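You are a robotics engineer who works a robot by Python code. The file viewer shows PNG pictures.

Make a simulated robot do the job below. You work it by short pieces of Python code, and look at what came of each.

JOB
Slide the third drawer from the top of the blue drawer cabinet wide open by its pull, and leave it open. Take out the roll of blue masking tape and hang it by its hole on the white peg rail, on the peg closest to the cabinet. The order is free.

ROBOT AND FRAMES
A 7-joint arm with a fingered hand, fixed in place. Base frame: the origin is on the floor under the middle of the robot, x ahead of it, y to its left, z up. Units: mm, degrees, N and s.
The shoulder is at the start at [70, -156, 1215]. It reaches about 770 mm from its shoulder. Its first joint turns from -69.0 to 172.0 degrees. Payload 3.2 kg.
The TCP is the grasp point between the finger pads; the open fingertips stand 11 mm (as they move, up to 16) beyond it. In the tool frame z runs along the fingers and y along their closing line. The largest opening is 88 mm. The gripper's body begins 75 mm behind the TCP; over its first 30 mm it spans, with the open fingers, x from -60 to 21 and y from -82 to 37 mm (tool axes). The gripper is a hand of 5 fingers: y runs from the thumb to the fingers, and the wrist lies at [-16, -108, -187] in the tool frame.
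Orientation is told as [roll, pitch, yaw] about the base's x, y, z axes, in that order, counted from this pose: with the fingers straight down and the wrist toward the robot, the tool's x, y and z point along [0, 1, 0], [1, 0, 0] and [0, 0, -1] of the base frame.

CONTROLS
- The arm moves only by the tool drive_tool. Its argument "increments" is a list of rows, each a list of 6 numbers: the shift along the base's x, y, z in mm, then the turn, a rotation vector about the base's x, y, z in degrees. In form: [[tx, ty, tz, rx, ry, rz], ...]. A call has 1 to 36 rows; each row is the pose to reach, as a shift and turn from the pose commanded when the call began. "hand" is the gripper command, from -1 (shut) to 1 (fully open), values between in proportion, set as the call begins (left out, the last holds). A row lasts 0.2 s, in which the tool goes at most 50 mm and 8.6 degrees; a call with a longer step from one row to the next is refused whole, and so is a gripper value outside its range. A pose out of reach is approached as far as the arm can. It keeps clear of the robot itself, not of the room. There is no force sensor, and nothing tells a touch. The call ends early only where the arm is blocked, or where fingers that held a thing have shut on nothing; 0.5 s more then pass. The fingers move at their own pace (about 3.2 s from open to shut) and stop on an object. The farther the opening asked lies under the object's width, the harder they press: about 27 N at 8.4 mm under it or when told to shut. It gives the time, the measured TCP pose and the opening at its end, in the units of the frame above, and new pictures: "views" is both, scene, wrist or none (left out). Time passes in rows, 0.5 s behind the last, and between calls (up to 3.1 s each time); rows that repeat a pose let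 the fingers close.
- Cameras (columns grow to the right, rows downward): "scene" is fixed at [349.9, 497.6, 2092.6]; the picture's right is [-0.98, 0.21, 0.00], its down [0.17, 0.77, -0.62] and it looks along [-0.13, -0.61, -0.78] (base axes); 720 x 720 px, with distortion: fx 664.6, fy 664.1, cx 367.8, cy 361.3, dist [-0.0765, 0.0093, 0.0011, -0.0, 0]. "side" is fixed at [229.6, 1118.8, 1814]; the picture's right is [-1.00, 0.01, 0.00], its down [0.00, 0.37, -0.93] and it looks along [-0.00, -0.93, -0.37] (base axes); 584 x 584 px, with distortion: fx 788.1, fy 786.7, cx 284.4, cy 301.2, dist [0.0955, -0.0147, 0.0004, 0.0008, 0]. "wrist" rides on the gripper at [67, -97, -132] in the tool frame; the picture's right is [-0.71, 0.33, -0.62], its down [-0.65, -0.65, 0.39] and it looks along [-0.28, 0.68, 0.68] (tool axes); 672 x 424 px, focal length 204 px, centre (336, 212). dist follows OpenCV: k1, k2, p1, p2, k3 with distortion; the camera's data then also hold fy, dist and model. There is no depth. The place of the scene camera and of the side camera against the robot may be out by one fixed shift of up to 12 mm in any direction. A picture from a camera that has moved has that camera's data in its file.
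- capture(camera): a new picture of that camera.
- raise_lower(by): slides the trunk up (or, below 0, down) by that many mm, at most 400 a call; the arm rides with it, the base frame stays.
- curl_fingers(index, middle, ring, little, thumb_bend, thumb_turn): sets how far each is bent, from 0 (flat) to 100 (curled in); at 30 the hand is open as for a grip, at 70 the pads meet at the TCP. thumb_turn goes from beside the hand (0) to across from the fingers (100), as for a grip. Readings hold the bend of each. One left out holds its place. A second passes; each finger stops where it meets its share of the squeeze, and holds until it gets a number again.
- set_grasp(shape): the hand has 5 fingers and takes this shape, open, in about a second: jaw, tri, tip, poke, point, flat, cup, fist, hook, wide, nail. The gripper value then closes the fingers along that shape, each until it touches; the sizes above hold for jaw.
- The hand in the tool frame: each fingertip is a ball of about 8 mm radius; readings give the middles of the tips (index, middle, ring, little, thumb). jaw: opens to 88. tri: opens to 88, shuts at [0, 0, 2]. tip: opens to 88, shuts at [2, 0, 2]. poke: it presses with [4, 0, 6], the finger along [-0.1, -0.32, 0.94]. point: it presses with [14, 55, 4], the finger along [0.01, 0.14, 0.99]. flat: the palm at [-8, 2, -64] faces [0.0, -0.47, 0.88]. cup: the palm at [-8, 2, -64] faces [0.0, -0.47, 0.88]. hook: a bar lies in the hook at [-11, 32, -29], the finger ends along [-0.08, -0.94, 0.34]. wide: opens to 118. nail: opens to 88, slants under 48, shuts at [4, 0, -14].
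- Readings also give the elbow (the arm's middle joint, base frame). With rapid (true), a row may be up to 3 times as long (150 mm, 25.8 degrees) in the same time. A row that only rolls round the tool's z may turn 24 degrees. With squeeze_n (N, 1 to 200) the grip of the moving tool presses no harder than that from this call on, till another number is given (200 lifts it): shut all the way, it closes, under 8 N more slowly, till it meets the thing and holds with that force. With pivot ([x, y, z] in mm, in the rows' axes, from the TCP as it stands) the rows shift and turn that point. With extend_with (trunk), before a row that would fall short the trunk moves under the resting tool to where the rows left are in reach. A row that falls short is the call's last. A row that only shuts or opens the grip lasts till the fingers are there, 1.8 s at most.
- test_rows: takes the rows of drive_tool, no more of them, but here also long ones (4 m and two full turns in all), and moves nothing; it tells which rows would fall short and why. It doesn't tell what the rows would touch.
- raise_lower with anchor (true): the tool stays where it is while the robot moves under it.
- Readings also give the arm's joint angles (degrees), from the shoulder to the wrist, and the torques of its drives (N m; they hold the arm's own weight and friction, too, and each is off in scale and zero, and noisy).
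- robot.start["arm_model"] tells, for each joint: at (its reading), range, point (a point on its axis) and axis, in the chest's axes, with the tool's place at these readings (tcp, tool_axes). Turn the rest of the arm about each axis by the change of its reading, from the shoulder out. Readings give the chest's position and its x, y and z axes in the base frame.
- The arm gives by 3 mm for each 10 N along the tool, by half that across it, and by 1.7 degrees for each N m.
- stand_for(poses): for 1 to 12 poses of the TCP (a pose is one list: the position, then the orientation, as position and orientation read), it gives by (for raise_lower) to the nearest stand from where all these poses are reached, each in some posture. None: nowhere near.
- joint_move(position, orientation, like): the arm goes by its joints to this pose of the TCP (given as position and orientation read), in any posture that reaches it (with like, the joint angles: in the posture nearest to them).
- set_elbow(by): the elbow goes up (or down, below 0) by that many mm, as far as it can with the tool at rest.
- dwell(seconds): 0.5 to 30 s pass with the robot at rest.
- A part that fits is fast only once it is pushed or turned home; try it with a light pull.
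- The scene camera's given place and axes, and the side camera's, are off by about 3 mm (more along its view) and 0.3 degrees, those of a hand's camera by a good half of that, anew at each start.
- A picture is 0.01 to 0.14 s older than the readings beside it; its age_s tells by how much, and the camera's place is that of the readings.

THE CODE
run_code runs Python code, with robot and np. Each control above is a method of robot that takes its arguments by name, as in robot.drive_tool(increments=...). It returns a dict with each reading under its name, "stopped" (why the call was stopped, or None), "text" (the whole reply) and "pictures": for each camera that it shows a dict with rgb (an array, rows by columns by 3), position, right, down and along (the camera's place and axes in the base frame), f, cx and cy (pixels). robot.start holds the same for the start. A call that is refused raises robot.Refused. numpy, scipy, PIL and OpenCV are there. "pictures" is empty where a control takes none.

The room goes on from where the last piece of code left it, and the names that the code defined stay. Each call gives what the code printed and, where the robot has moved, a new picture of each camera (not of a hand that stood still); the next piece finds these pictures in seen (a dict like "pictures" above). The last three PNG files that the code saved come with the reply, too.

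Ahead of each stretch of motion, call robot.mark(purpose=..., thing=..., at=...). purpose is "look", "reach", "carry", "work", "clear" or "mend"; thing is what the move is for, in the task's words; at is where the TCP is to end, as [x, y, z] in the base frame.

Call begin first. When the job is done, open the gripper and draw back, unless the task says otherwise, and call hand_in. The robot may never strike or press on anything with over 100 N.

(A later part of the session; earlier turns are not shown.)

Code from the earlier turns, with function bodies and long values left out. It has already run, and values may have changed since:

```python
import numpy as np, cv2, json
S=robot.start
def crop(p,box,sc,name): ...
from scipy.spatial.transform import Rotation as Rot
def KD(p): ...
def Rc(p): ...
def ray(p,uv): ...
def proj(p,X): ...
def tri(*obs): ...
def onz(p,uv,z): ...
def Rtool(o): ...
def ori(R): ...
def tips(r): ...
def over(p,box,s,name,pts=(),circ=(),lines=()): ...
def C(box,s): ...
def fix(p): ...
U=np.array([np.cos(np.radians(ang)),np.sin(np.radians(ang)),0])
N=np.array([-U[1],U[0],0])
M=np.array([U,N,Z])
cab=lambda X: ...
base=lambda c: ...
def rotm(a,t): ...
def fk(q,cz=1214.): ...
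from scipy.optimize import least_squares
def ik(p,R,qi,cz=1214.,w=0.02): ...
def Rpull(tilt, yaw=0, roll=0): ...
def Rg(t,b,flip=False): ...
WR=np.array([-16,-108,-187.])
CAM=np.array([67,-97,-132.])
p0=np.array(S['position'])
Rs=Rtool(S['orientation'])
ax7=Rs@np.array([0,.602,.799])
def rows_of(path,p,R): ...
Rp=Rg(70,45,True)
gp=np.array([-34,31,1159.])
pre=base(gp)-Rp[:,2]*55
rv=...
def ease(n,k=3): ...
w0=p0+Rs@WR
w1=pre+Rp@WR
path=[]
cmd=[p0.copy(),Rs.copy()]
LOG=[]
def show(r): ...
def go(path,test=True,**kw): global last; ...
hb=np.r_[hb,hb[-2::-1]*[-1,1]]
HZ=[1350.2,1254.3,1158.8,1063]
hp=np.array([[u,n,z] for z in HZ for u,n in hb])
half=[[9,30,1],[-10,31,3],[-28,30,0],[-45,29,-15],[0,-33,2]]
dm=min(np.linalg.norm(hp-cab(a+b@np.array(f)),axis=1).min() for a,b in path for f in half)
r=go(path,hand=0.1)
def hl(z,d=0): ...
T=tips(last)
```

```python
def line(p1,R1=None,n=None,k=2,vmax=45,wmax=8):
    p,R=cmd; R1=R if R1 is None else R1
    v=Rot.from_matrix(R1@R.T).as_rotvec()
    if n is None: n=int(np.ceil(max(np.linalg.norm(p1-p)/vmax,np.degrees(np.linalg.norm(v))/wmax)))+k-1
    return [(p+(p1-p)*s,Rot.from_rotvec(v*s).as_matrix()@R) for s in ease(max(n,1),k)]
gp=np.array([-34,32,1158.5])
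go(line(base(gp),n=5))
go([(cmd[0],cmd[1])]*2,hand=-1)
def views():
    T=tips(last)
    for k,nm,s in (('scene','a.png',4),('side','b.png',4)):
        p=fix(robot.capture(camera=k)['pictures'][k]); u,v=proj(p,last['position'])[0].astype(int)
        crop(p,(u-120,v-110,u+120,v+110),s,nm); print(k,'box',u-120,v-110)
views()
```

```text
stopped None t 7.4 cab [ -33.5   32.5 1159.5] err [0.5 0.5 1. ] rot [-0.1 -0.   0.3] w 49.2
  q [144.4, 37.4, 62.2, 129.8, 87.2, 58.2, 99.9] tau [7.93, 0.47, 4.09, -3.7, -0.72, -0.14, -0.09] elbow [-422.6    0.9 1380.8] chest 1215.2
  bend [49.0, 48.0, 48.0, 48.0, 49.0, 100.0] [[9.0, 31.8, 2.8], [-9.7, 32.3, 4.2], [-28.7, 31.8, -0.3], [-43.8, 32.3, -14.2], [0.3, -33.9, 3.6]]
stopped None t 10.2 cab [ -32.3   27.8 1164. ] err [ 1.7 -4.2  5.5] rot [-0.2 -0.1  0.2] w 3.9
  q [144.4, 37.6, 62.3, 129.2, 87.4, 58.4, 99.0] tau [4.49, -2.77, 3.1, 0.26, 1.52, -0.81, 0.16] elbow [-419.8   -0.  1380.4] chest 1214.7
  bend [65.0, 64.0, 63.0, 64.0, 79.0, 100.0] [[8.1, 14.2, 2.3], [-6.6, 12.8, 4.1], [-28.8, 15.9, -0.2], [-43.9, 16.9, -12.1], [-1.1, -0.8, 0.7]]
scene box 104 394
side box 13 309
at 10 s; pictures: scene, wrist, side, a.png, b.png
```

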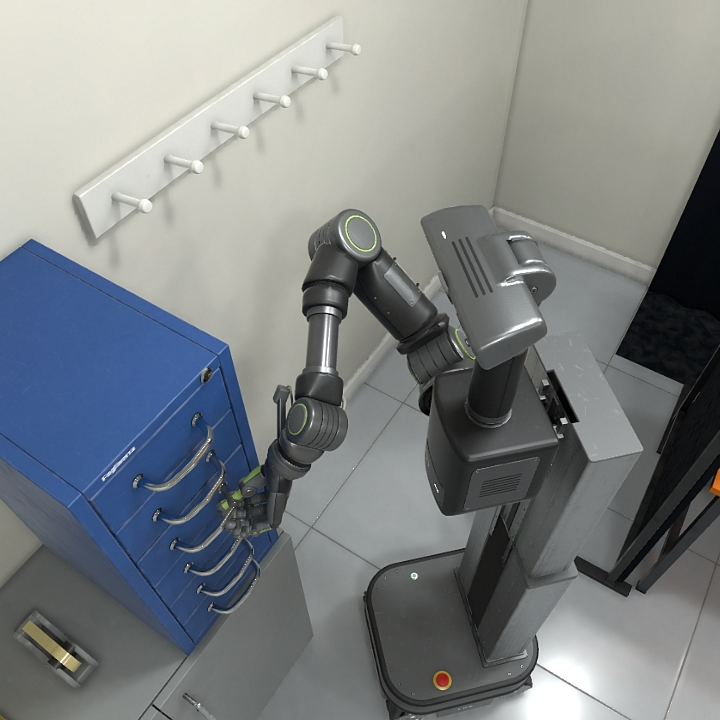

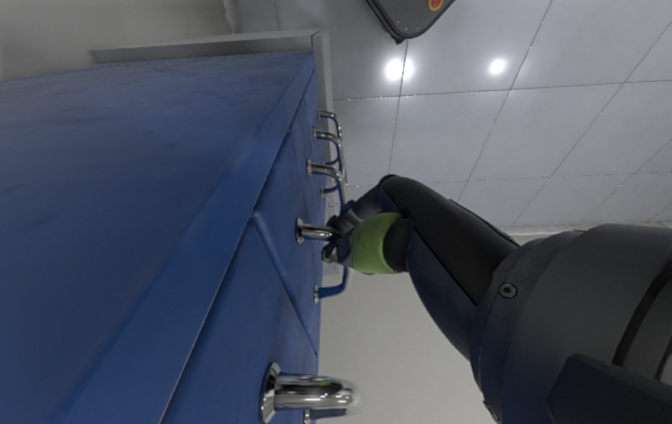

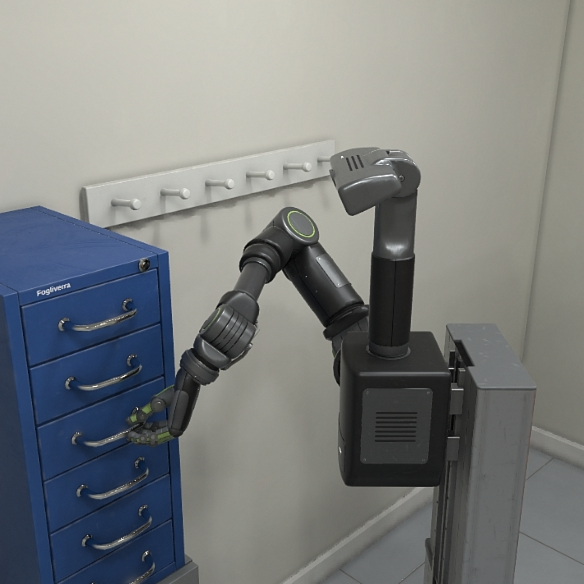

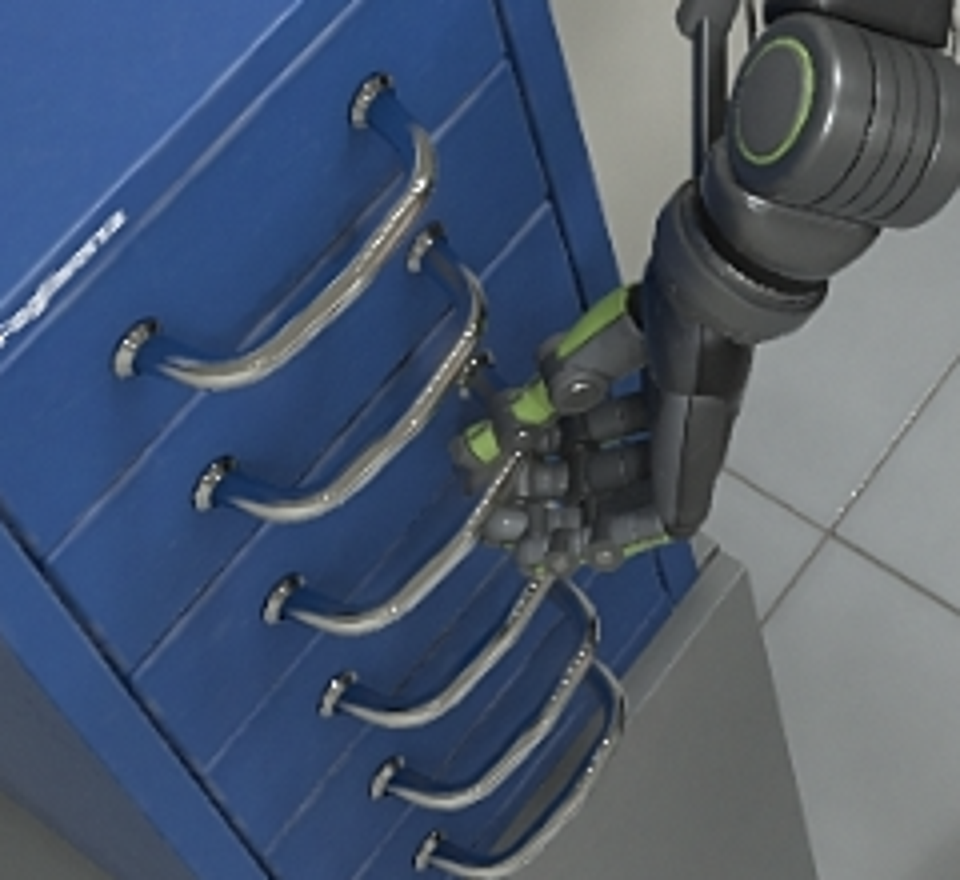

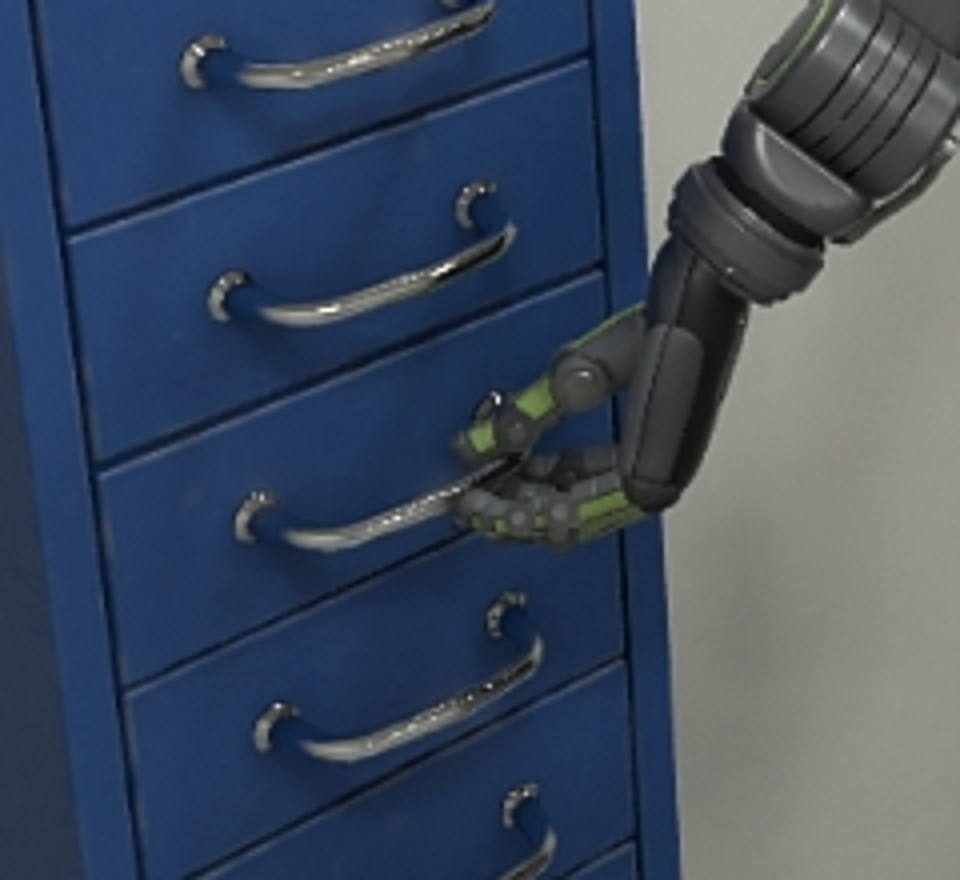

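```python
def jac(r):
    P,R,pts,axs=fk(np.array(r['joint angles']),r['chest position'][2]); return np.cross(axs,(P-pts)/1000)
print('F on hand',-M@np.linalg.lstsq(jac(LOG[-1]),np.array(LOG[-1]['joint torques'])-LOG[-2]['joint torques'],rcond=None)[0])
gp=np.array([-33,32,1163.])
robot.mark(purpose='work',thing='third drawer from the top, by its pull',at=[float(x) for x in base(gp+[0,300,0])])
go([(base(gp+[0,d,0]),Rp) for d in (3,9,19,33,50,68,86,104,120,132,140)])
views()
```

```text
F on hand [ 0.3 -7.5  8.7]
stopped None t 12.9 cab [ -30.4  171.7 1164.9] err [ 2.6 -0.3  1.9] rot [-0.3  0.5  0.4] w 6.0
  q [148.2, 14.4, 78.3, 127.3, 97.2, 64.6, 120.1] tau [6.23, 3.67, 3.83, -3.46, -0.17, -0.25, 0.3] elbow [-352.    66.3 1422.9] chest 1215.0
  bend [66.0, 62.0, 63.0, 64.0, 79.0, 100.0] [[8.1, 14.2, 2.3], [-6.5, 14.9, 4.2], [-28.8, 15.9, -0.2], [-43.9, 16.9, -12.1], [1.1, -0.5, -0.2]]
scene box 179 443
side box 69 343
at 13 s; pictures: scene, wrist, side, a.png, b.png
```

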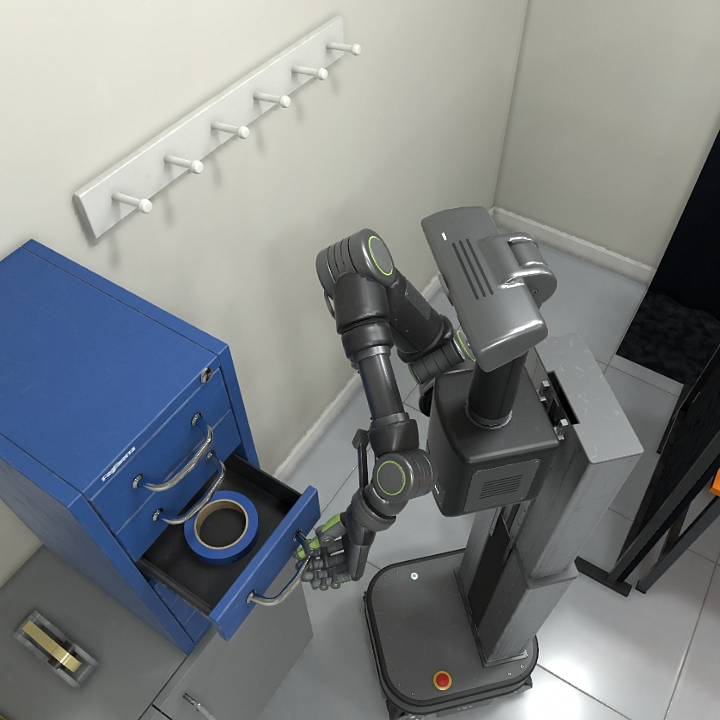

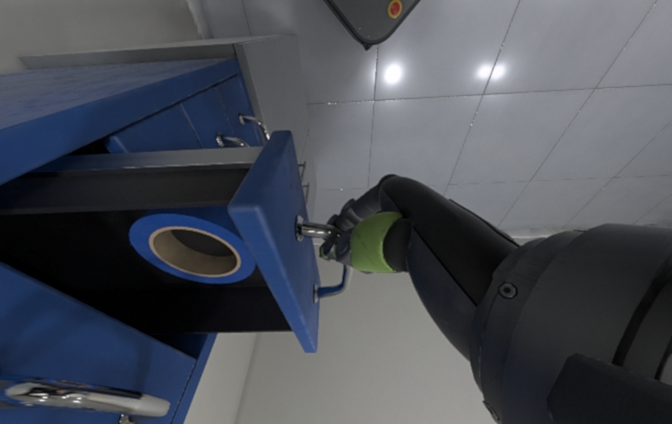

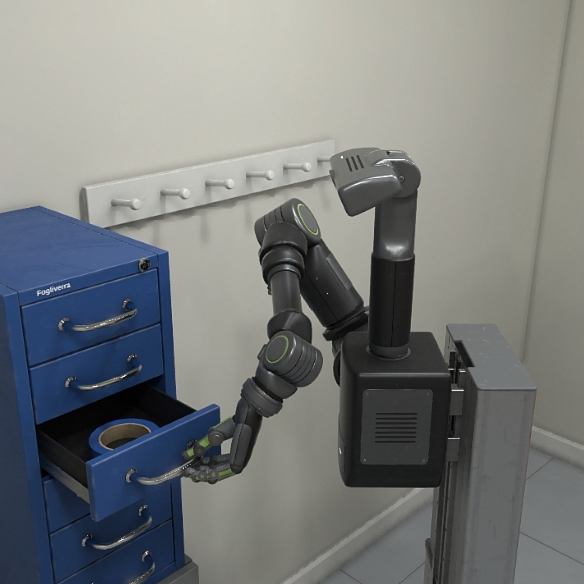

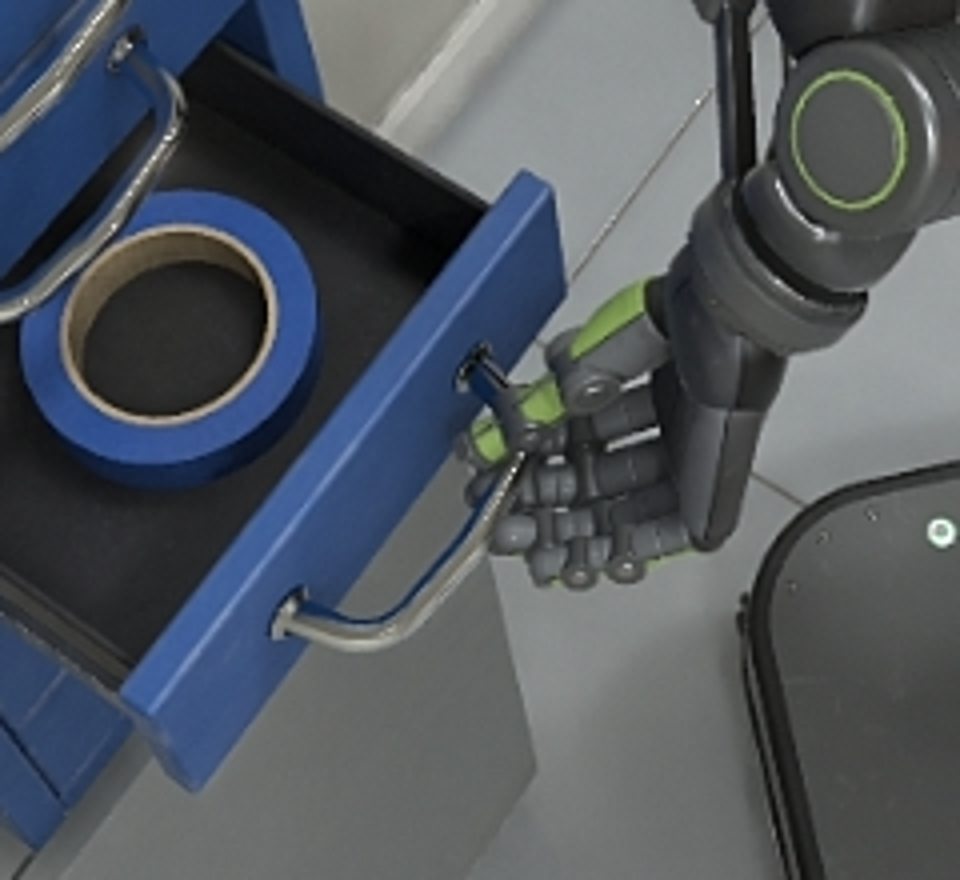

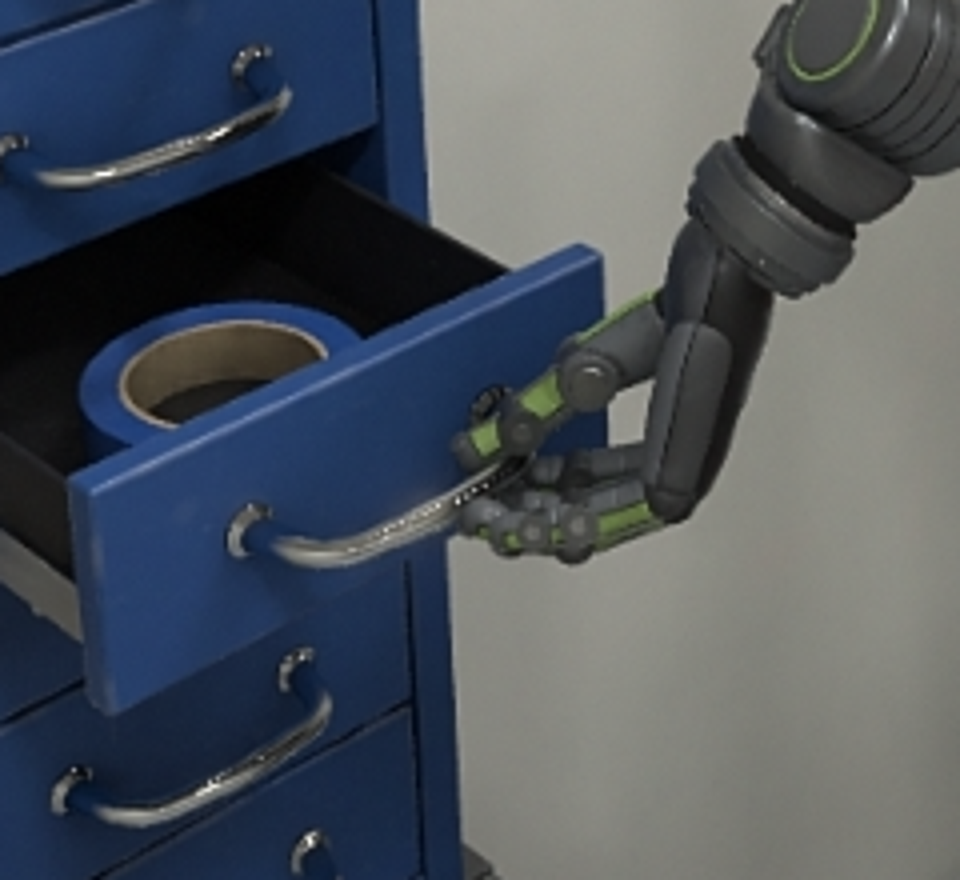

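```python
PIC140={k:seen[k] for k in seen}
gp=np.array([-31.5,32,1164.])
r=go([(base(gp+[0,d,0]),Rp) for d in (148,162,178,194,208,220)])
d=220
while d<300:
    lag=(cmd[0]-np.array(r['position']))@N
    if lag>2.5 or r['stopped']: break
    r=go([(base(gp+[0,d+k,0]),Rp) for k in (8,16)]); d+=16
print(d); views()
```

```text
stopped None t 14.6 cab [ -30.9  251.6 1163.3] err [ 0.6 -0.4 -0.7] rot [-0.3  0.8  0.1] w 6.6
  q [150.7, -0.4, 87.1, 119.0, 103.1, 68.8, 127.4] tau [5.9, 6.56, 4.31, -5.29, -0.97, 0.03, 0.24] elbow [-313.5  123.1 1433.3] chest 1215.0
  bend [66.0, 62.0, 64.0, 64.0, 79.0, 100.0] [[8.1, 14.2, 2.3], [-9.6, 14.1, 4.6], [-27.1, 15.9, 0.2], [-43.9, 16.9, -12.1], [1.1, -0.5, -0.2]]
stopped None t 15.4 cab [ -29.6  268.5 1163.5] err [ 1.9  0.5 -0.5] rot [-0.3  0.7  0.2] w 6.6
  q [151.4, -3.4, 88.7, 116.8, 104.0, 69.6, 128.7] tau [5.06, 5.89, 3.99, -5.08, -0.61, -0.18, 0.24] elbow [-305.6  134.  1430.3] chest 1214.5
  bend [66.0, 62.0, 63.0, 64.0, 79.0, 100.0] [[8.1, 14.2, 2.3], [-9.6, 14.1, 4.6], [-27.1, 15.9, 0.2], [-43.9, 16.9, -12.1], [1.1, -0.5, -0.2]]
stopped None t 16.3 cab [ -29.5  286.3 1164.5] err [2.  2.3 0.5] rot [-0.3  0.7  0.2] w 6.4
  q [152.0, -6.5, 90.4, 114.4, 105.0, 70.6, 129.6] tau [4.61, 6.54, 3.6, -4.72, -0.69, -0.13, 0.23] elbow [-299.   146.8 1430.2] chest 1214.5
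  bend [66.0, 63.0, 63.0, 64.0, 79.0, 100.0] [[8.1, 14.2, 2.3], [-9.6, 14.1, 4.6], [-27.1, 15.9, 0.2], [-43.9, 16.9, -12.1], [1.1, -0.5, -0.2]]
stopped None t 17.1 cab [ -29.9  300.4 1163.8] err [ 1.6  0.4 -0.2] rot [-0.2  0.7  0.2] w 6.4
  q [152.7, -9.3, 91.9, 112.0, 105.8, 71.4, 130.4] tau [4.38, 6.97, 3.99, -5.51, -0.88, -0.23, 0.15] elbow [-293.7  158.8 1428.1] chest 1214.5
  bend [66.0, 63.0, 63.0, 64.0, 79.0, 100.0] [[8.1, 14.2, 2.3], [-9.3, 13.9, 4.2], [-27.1, 15.9, 0.2], [-43.9, 16.9, -12.1], [0.6, 0.4, 0.5]]
stopped None t 17.9 cab [ -30.3  317.1 1163.4] err [ 1.2  1.1 -0.6] rot [-0.3  0.7  0.2] w 6.4
  q [153.4, -12.3, 93.4, 109.3, 106.7, 72.4, 131.0] tau [4.23, 7.73, 4.01, -5.37, -0.86, -0.13, 0.21] elbow [-290.5  171.5 1427.1] chest 1214.5
  bend [66.0, 63.0, 63.0, 64.0, 79.0, 100.0] [[8.1, 14.2, 2.3], [-9.3, 13.9, 4.2], [-27.1, 15.9, 0.2], [-43.9, 16.9, -12.1], [0.6, 0.4, 0.5]]
stopped None t 18.8 cab [ -30.7  333.4 1164.2] err [0.8 1.4 0.2] rot [-0.1  0.6  0.3] w 6.2
  q [154.2, -15.4, 95.0, 106.2, 107.5, 73.4, 131.5] tau [4.02, 9.16, 3.94, -5.09, -0.86, 0.03, 0.24] elbow [-286.7  185.3 1425. ] chest 1214.5
  bend [66.0, 63.0, 63.0, 64.0, 79.0, 100.0] [[8.1, 14.2, 2.3], [-9.3, 13.9, 4.2], [-27.1, 15.9, 0.2], [-43.9, 16.9, -12.1], [0.6, 0.4, 0.5]]
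300
scene box 275 503
side box 145 390
at 19 s; pictures: scene, wrist, side, a.png, b.png
```

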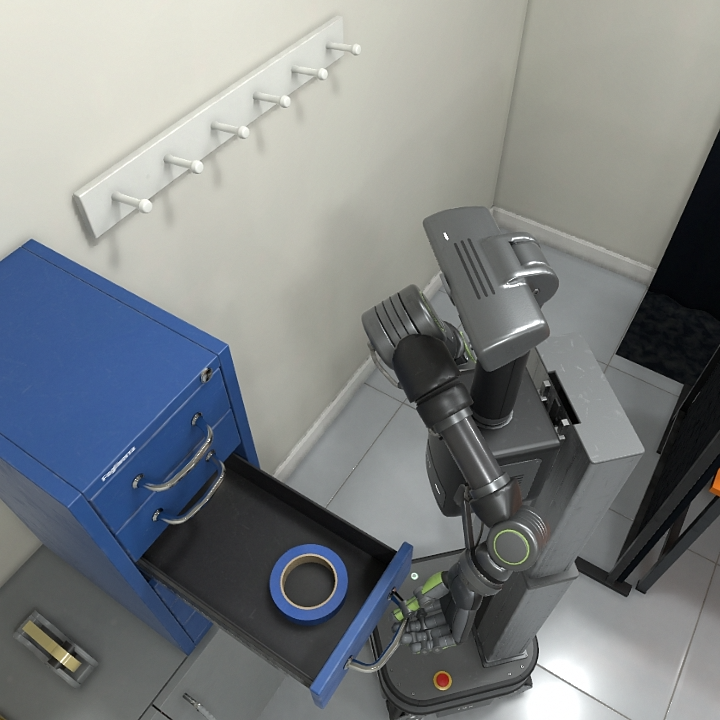

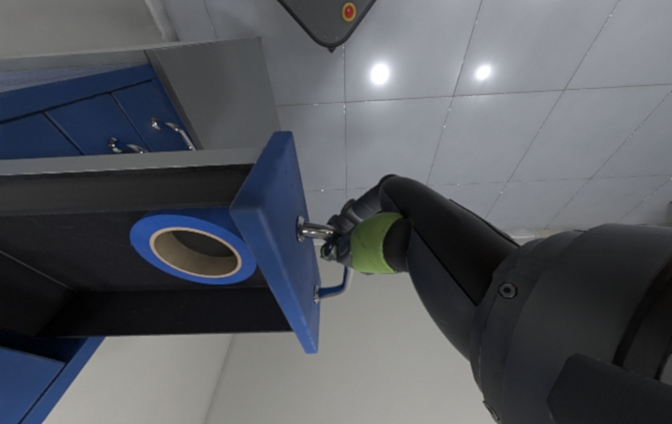

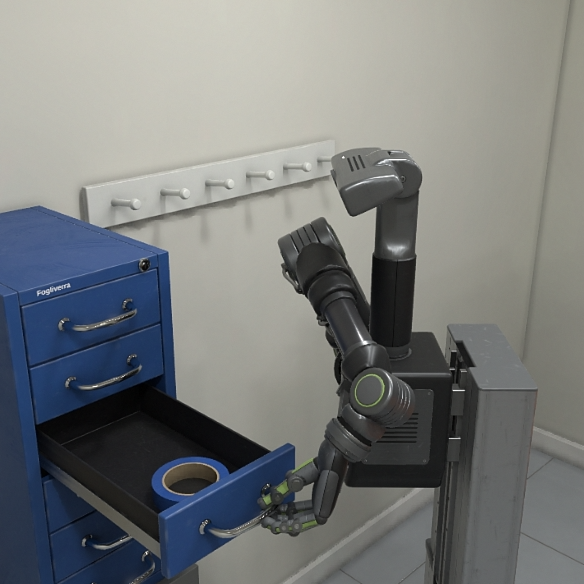

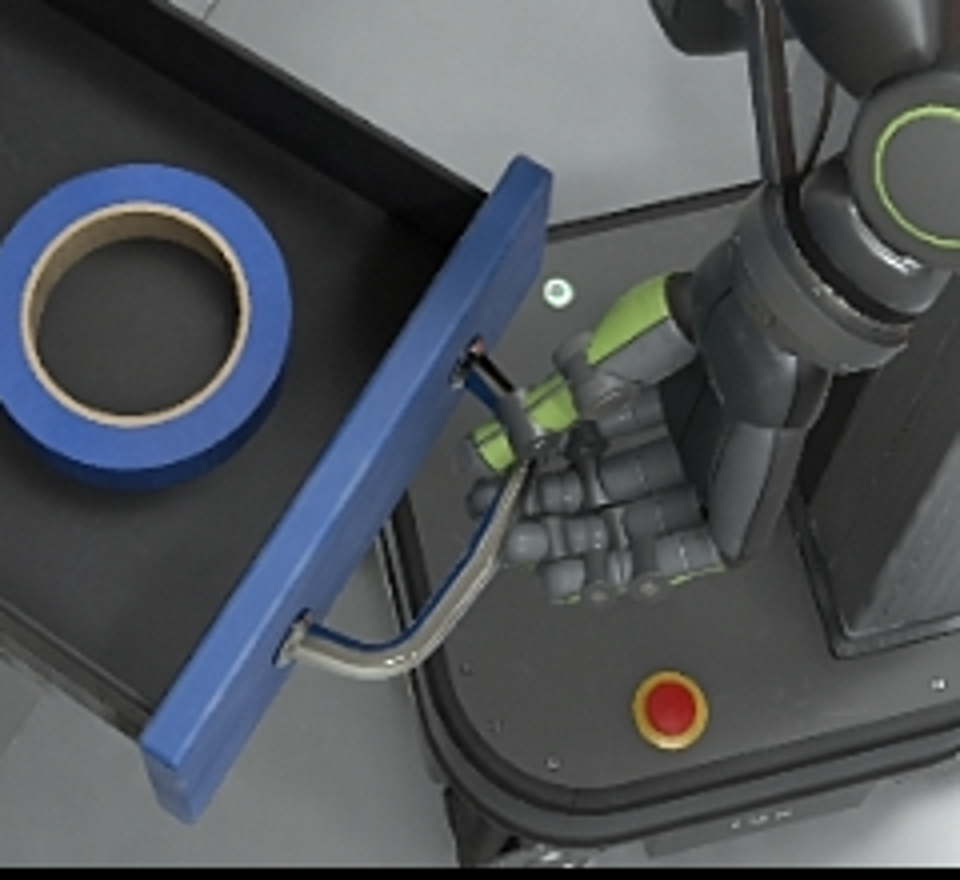

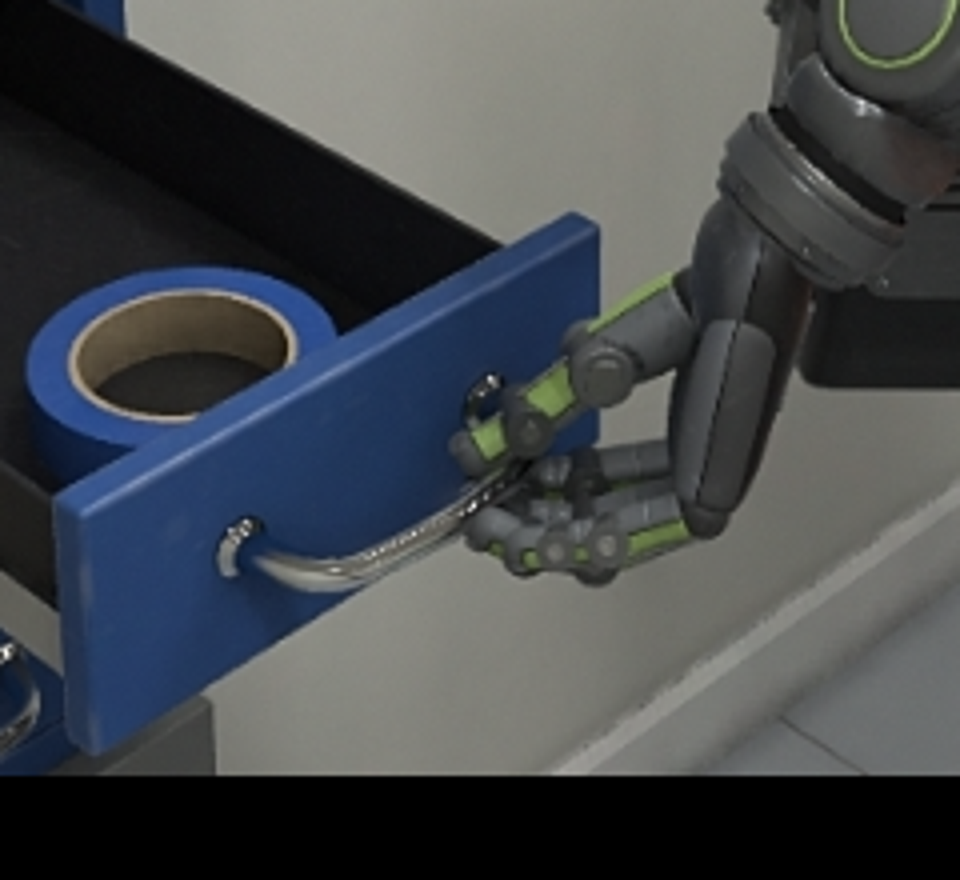

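```python
sc1=fix(seen['scene']);sd1=fix(seen['side']);wr1=seen['wrist']
A=C((275,503),4);B=C((145,390),4)
for k,(a,b) in {'frontTL':((172,770),(82,514)),'frontTR':((552,172),(600,224)),'backTL':((141,746),(54,496)),'backTR':((520,153),(572,210)),'tape':((137,316),(184,354))}.items():
    X,e=tri((sc1,A(*a)),(sd1,B(*b)));print(k,cab(X),e)
def gam(p,g=.5):
    q=dict(p);q['rgb']=(255*(p['rgb']/255.)**g).astype(np.uint8);return q
crop(gam(sd1),(20,370,300,584),4,'b.png');crop(gam(wr1),(0,120,340,380),4,'c.png');crop(sc1,(255,530,365,640),8,'a.png')
for dd in (310,320,330,340,350):
    print(dd,robot.test_rows(increments=rows_of([(base(gp+[0,dd,0]),Rp)],*cmd)).get('would fall short'))
```

```text
frontTL [ 118.5  310.2 1204.3] [0.4, 0.4]
frontTR [-113.2  310.1 1202.7] [0.9, 0.9]
backTL [ 118.6  297.7 1204.6] [0.4, 0.4]
backTR [-113.   296.8 1202.9] [1.2, 1.2]
tape [  -7.3  202.6 1148.8] [0.4, 0.4]
310 None
320 row 1 (row 1: the arm would meet the robot's body; short by 15.0 mm and 0.0 degrees; the last pose is in reach with the trunk moved by -50.0 mm; with extend_with the robot looks for a place from which the rows are in reach)
330 row 1 (row 1: the arm would meet the robot's body; short by 25.0 mm and 0.0 degrees; the last pose is in reach with the trunk moved by -50.0 mm; with extend_with the robot looks for a place from which the rows are in reach)
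340 row 1 (row 1: the arm would meet the robot's body; short by 35.0 mm and 0.0 degrees; the last pose is in reach with the trunk moved by -100.0 mm; with extend_with the robot looks for a place from which the rows are in reach)
350 row 1 (row 1: the arm would meet the robot's body; short by 45.0 mm and 0.0 degrees; no clear posture reaches the last pose from here; it does with the tool turned by [0.0, 15.0, 4.0] degrees about the base axes; with extend_with the robot looks for a place from which the rows are in reach)
at 19 s; pictures: scene, wrist, side, b.png, c.png, a.png
```

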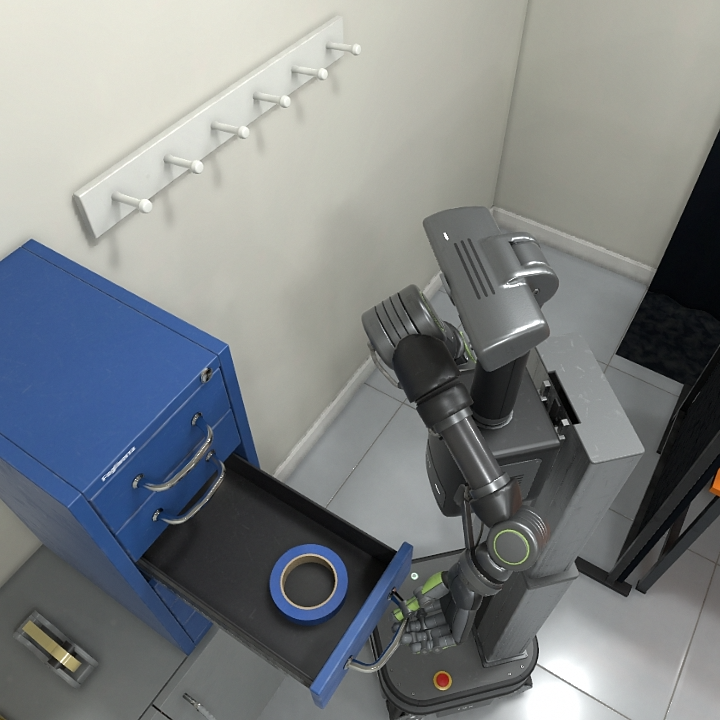

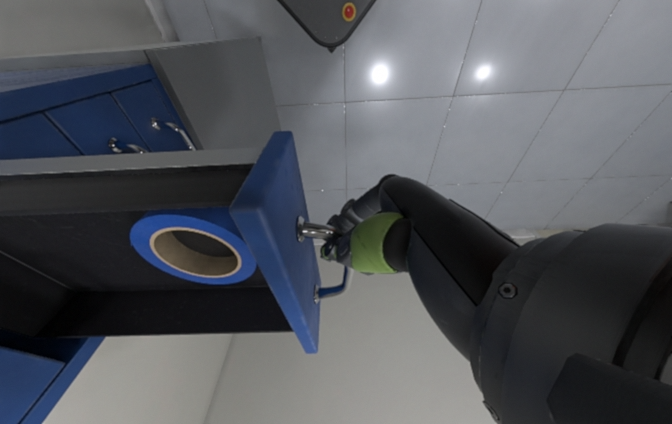

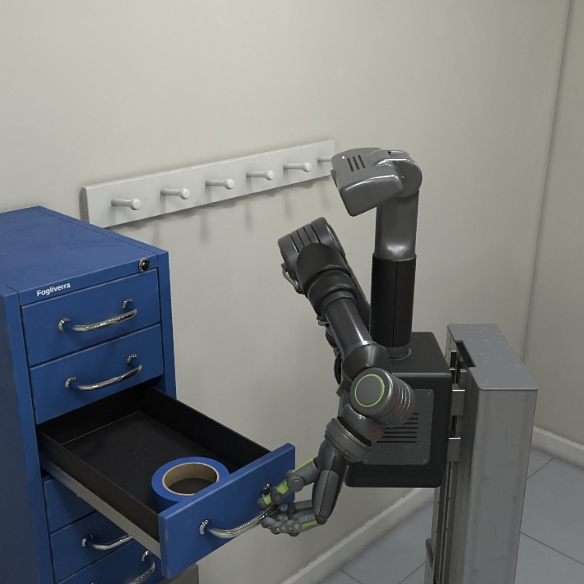

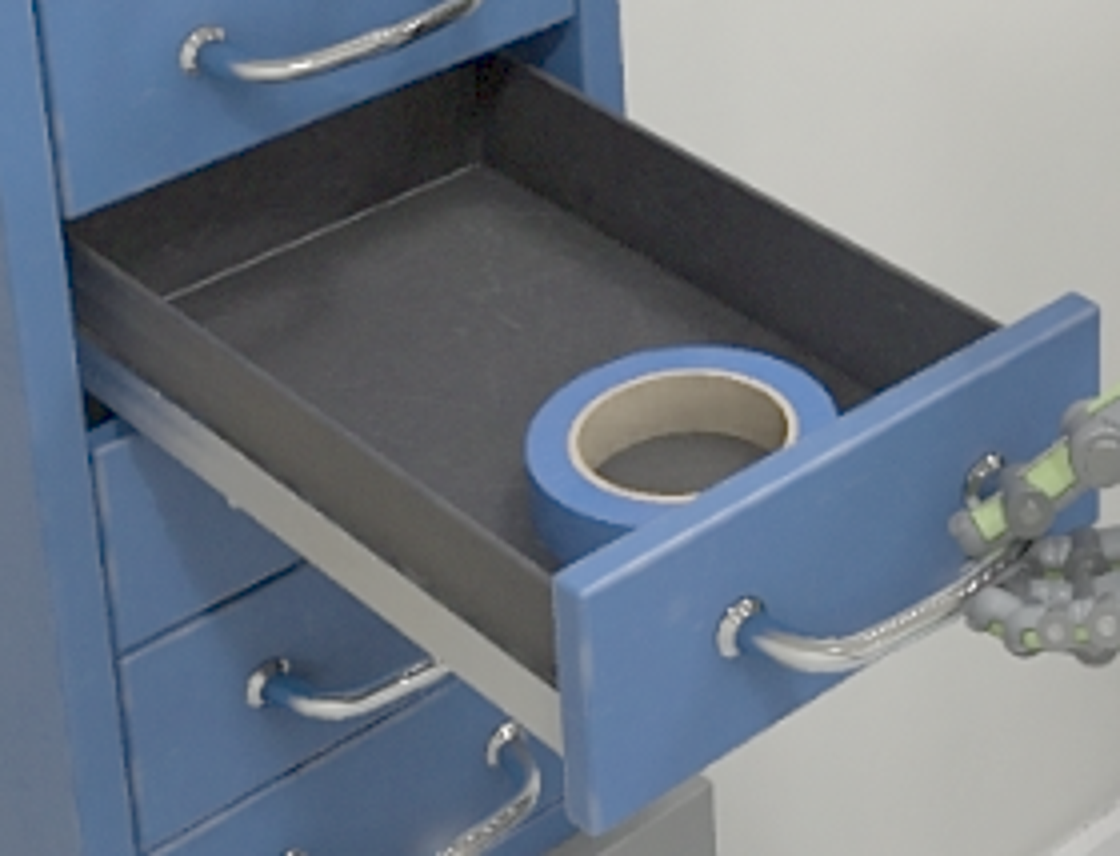

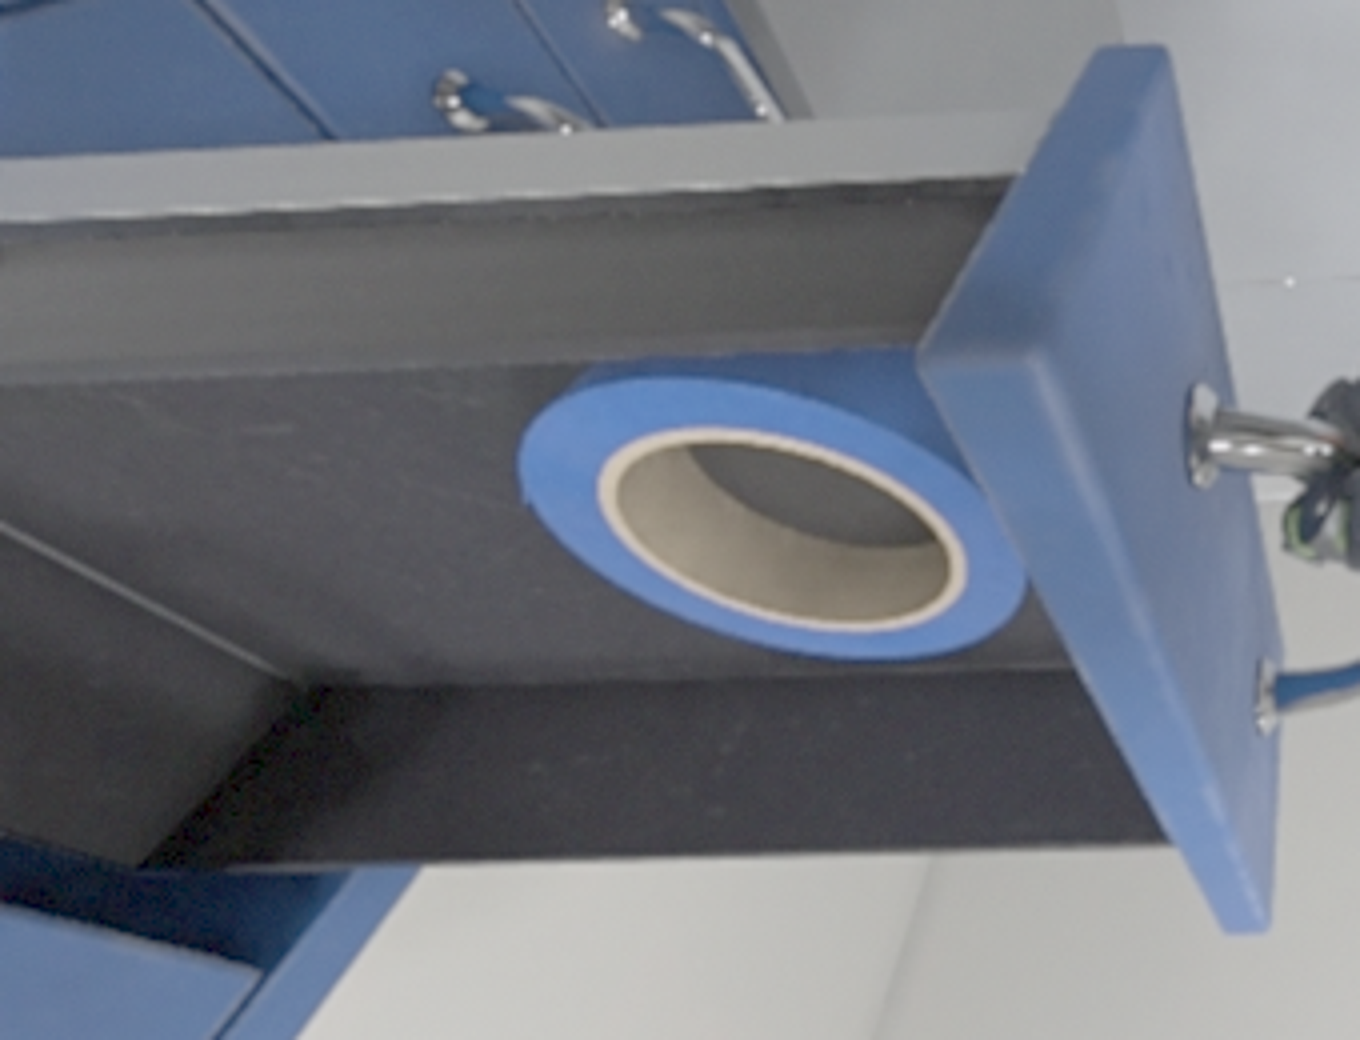

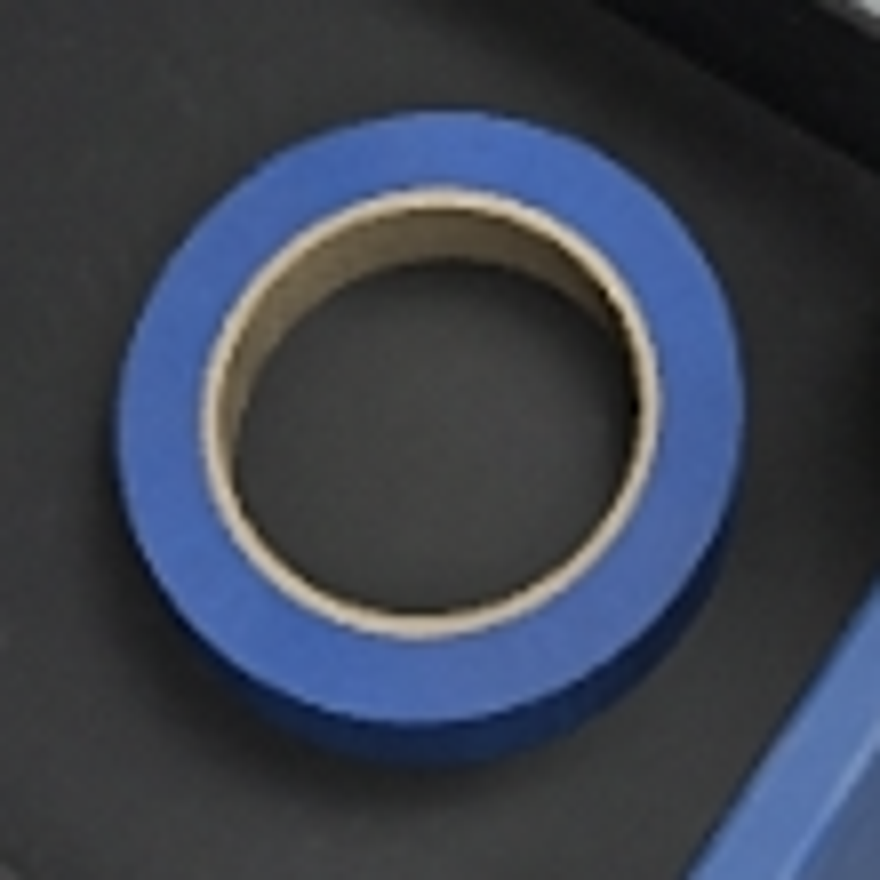

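```python
B=C((20,370),4);W=C((0,120),4)
X,e=tri((sd1,B(480,165)),(sd1,B(480,165.01))) if False else (onz(sd1,B(480,165),1114),0);print('back right floor',cab(X))
print('back left floor',cab(onz(wr1,W(305,686),1116)))
for z in (1175,1180,1185): print('wall top',z,cab(onz(sd1,B(800,218),z)),cab(onz(sc1,(310,502),z)),cab(onz(sd1,B(320,418),z)),cab(onz(wr1,W(700,856),z)),cab(onz(wr1,W(400,372),z)))
# ring fit
def edge_pts(p,c,rad,kind):
    im=p['rgb'].astype(float); from scipy.ndimage import map_coordinates as mc
    out=[]
    for a in np.radians(np.arange(0,360,6)):
        dv=np.cos(a)*U+np.sin(a)*N; rr=np.linspace(rad-7,rad+7,57); uv=proj(p,c+rr[:,None]*dv)
        s=mc(im[...,2]-im[...,0],uv.T[::-1],order=1); g=np.gradient(s)*(1 if kind=='in' else -1); i=g.argmax()
        if g[i]>3: out.append(uv[i])
    return np.array(out)
c0=base([-7.3,202.6,1149])
for nm,p in (('scene',sc1),('side',sd1),('wrist',wr1)):
  for z in (1149,1152):
    for rad,kind in ((41,'in'),(57,'out')):
        P=np.array([cab(onz(p,q,z))[:2] for q in edge_pts(p,c0,rad,kind)])
        r=least_squares(lambda x:np.linalg.norm(P-x[:2],axis=1)-x[2],[-7,202,rad],loss='cauchy',f_scale=.7);print(nm,z,kind,r.x,len(P))
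A=C((255,530),8)
for z in (1110,1114,1118,1122): print(z,np.linalg.norm(cab(onz(sc1,A(440,260),z))[:2]-[-7.3,202.6]),np.linalg.norm(cab(onz(sd1,B(690,432),z))[:2]-[-7.3,202.6]))
print(np.linalg.norm(cab(onz(sc1,A(440,207),1149))[:2]-[-7.3,202.6]))
qc=np.array(last['joint angles'])
def track(q,pa,Ra,pb,Rb,n=10,long=False):
    v=Rot.from_matrix(Rb@Ra.T).as_rotvec()
    if long: v=v*(1-2*np.pi/np.linalg.norm(v))
    wa=pa+Ra@WR;wb=pb+Rb@WR;em=0
    for s in np.linspace(0,1,n+1)[1:]:
        R=Rot.from_rotvec(v*s).as_matrix()@Ra; q,e=ik(wa+(wb-wa)*s-R@WR,R,q);em=max(em,e)
    return q,round(em,1),round(np.degrees(np.linalg.norm(v)))
for yaw in (0,45,90,135,145,160,180,225):
    R=Rpull(0,yaw);p=base([-8,202,1135])+48*R[:,1]
    print(yaw,track(qc,*cmd,p,R),track(qc,*cmd,p,R,long=True))
```

```text
back right floor [-106.   -62.6 1114. ]
back left floor [ 116.5  -81.4 1116. ]
wall top 1175 [-107.2  152.3 1175. ] [-102.3  140.3 1175. ] [  98.4  133.7 1175. ] [ 133.4  104.3 1175. ] [ -89.7  188.1 1175. ]
wall top 1180 [-101.7  158.8 1180. ] [-100.4  142.  1180. ] [ 102.3  140.3 1180. ] [ 117.9  116.6 1180. ] [ -93.8  196.1 1180. ]
wall top 1185 [ -96.2  165.3 1185. ] [ -98.6  143.7 1185. ] [ 106.2  147.  1185. ] [ 102.4  128.8 1185. ] [ -97.9  204.1 1185. ]
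scene 1149 in [ -8.5 201.2  41.4] 60
scene 1149 out [ -8.5 201.2  56.4] 51
scene 1152 in [ -7.7 202.   41.3] 60
scene 1152 out [ -7.7 202.   56.2] 51
side 1149 in [ -6.8 201.7  41.3] 53
side 1149 out [ -6.9 201.7  56.1] 25
side 1152 in [ -4.  205.3  41.1] 53
side 1152 out [ -4.2 205.2  55.9] 25
wrist 1149 in [ -7.3 196.9  41.9] 60
wrist 1149 out [ -6.9 196.5  57.2] 37
wrist 1152 in [-11.2 200.5  40.9] 60
wrist 1152 out [-10.8 200.   55.9] 37
1110 44.97087508914593 58.29212006459544
1114 43.375578391259694 52.37796054563118
1118 41.78163588868761 46.46456906061499
1122 40.189208707801285 40.55228159835325
39.688533115112456
0 (array([128.2,  -1.5,  80.3,  94.4, 101.3, 104.4, -47.4]), np.float64(0.0), 155) (array([   9.5,  -23. ,  127.6,  119.6,  119.7, -115. ,   54.5]), np.float64(343.3), 205)
45 (array([162.7,  24.6,  22.5, 129.3, 164. ,   1.1, 172. ]), np.float64(233.5), 170) (array([132.5,   8.6,  77.6, 106.5,  92. ,  77.2, -83.2]), np.float64(0.0), 190)
90 (array([156.7,   6.4,  44.9, 107.7, 164. ,  23.2, 172. ]), np.float64(65.7), 135) (array([ 130.5,   16.7,   75.6,  108.8,   98.4,   50.7, -129.3]), np.float64(0.0), 225)
135 (array([121.5,  17.4,  79. , 100.2, 129. ,  48.3, 164.1]), np.float64(0.0), 104) (array([133. ,  14.1,  68. , 100.2, -33.8, -41.8, -26.1]), np.float64(0.0), 256)
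145 (array([117.5,  16.5,  81.9,  97.2, 132.6,  53.3, 152. ]), np.float64(0.0), 98) (array([116.5,  16.6,  82.9,  97.2, -48.7, -54. , -27.3]), np.float64(0.0), 262)
160 (array([113.1,  14.1,  85.3,  92.3, 137.2,  61.9, 135.8]), np.float64(0.0), 90) (array([ 166.6,  -23. ,   30. ,   92.3, -125.9,   67.7,   77.3]), np.float64(0.0), 270)
180 (array([109.6,   9.6,  88.1,  85.4, 141.6,  74.5, 117. ]), np.float64(0.0), 82) (array([ 160.9,  -23. ,   31. ,   85.4, -133.7,   78.2,   66.4]), np.float64(0.0), 278)
225 (array([108.1,  -1.9,  89.3,  72.4, 144.2, 102.7,  80. ]), np.float64(0.0), 77) (array([ 146.3,  -19. ,   43.5,   72.3, -164. ,   96.6,   46.1]), np.float64(0.0), 283)
at 19 s; pictures: none, as the robot has not moved
```

```python
piv=np.array([0,12,-1.])  # bar axis from the TCP, cabinet axes
def pp(d,t):
    R=Rg(t,45,True); return base(gp+piv+[0,d,0])-R@Rp.T@(piv@M),R
tt=lambda d:70-(d-300)*0.42
print(robot.test_rows(increments=rows_of([pp(d,tt(d)) for d in range(306,349,6)],*cmd))['text'])
robot.mark(purpose='work',thing='third drawer from the top, by its pull',at=[float(x) for x in pp(339,tt(339))[0]])
d=300;r=last
while d<339:
    lag=(cmd[0]-np.array(r['position']))@N
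    if lag>1.5 or r['stopped']: break
    r=go([pp(d+k,tt(d+k)) for k in (6.5,13)],views='scene'); d+=13
print(d); views()
```

```text
every row is in reach
fingertips at the last pose, as now bent (base frame): [[201.0, 256.0, 1145.0], [205.0, 271.0, 1152.0], [202.0, 288.0, 1161.0], [193.0, 302.0, 1173.0], [207.0, 257.0, 1161.0]]
stopped None t 19.6 cab [ -30.2  339.9 1161.9] err [ 1.3 -5.  -1. ] rot [-0.5  0.8 -0.1] w 5.8
  q [152.5, -14.6, 95.6, 105.9, 108.0, 71.4, 133.2] tau [3.28, 8.18, 6.16, -6.08, -0.99, -1.48, 0.19] elbow [-284.1  175.  1423.1] chest 1215.6
  bend [66.0, 63.0, 63.0, 64.0, 79.0, 100.0] [[8.1, 14.2, 2.3], [-9.3, 13.9, 4.2], [-27.1, 15.9, 0.2], [-43.9, 16.9, -12.1], [0.6, 0.4, 0.5]]
313
scene box 278 506
side box 148 394
at 20 s; pictures: scene, wrist, side, a.png, b.png
```

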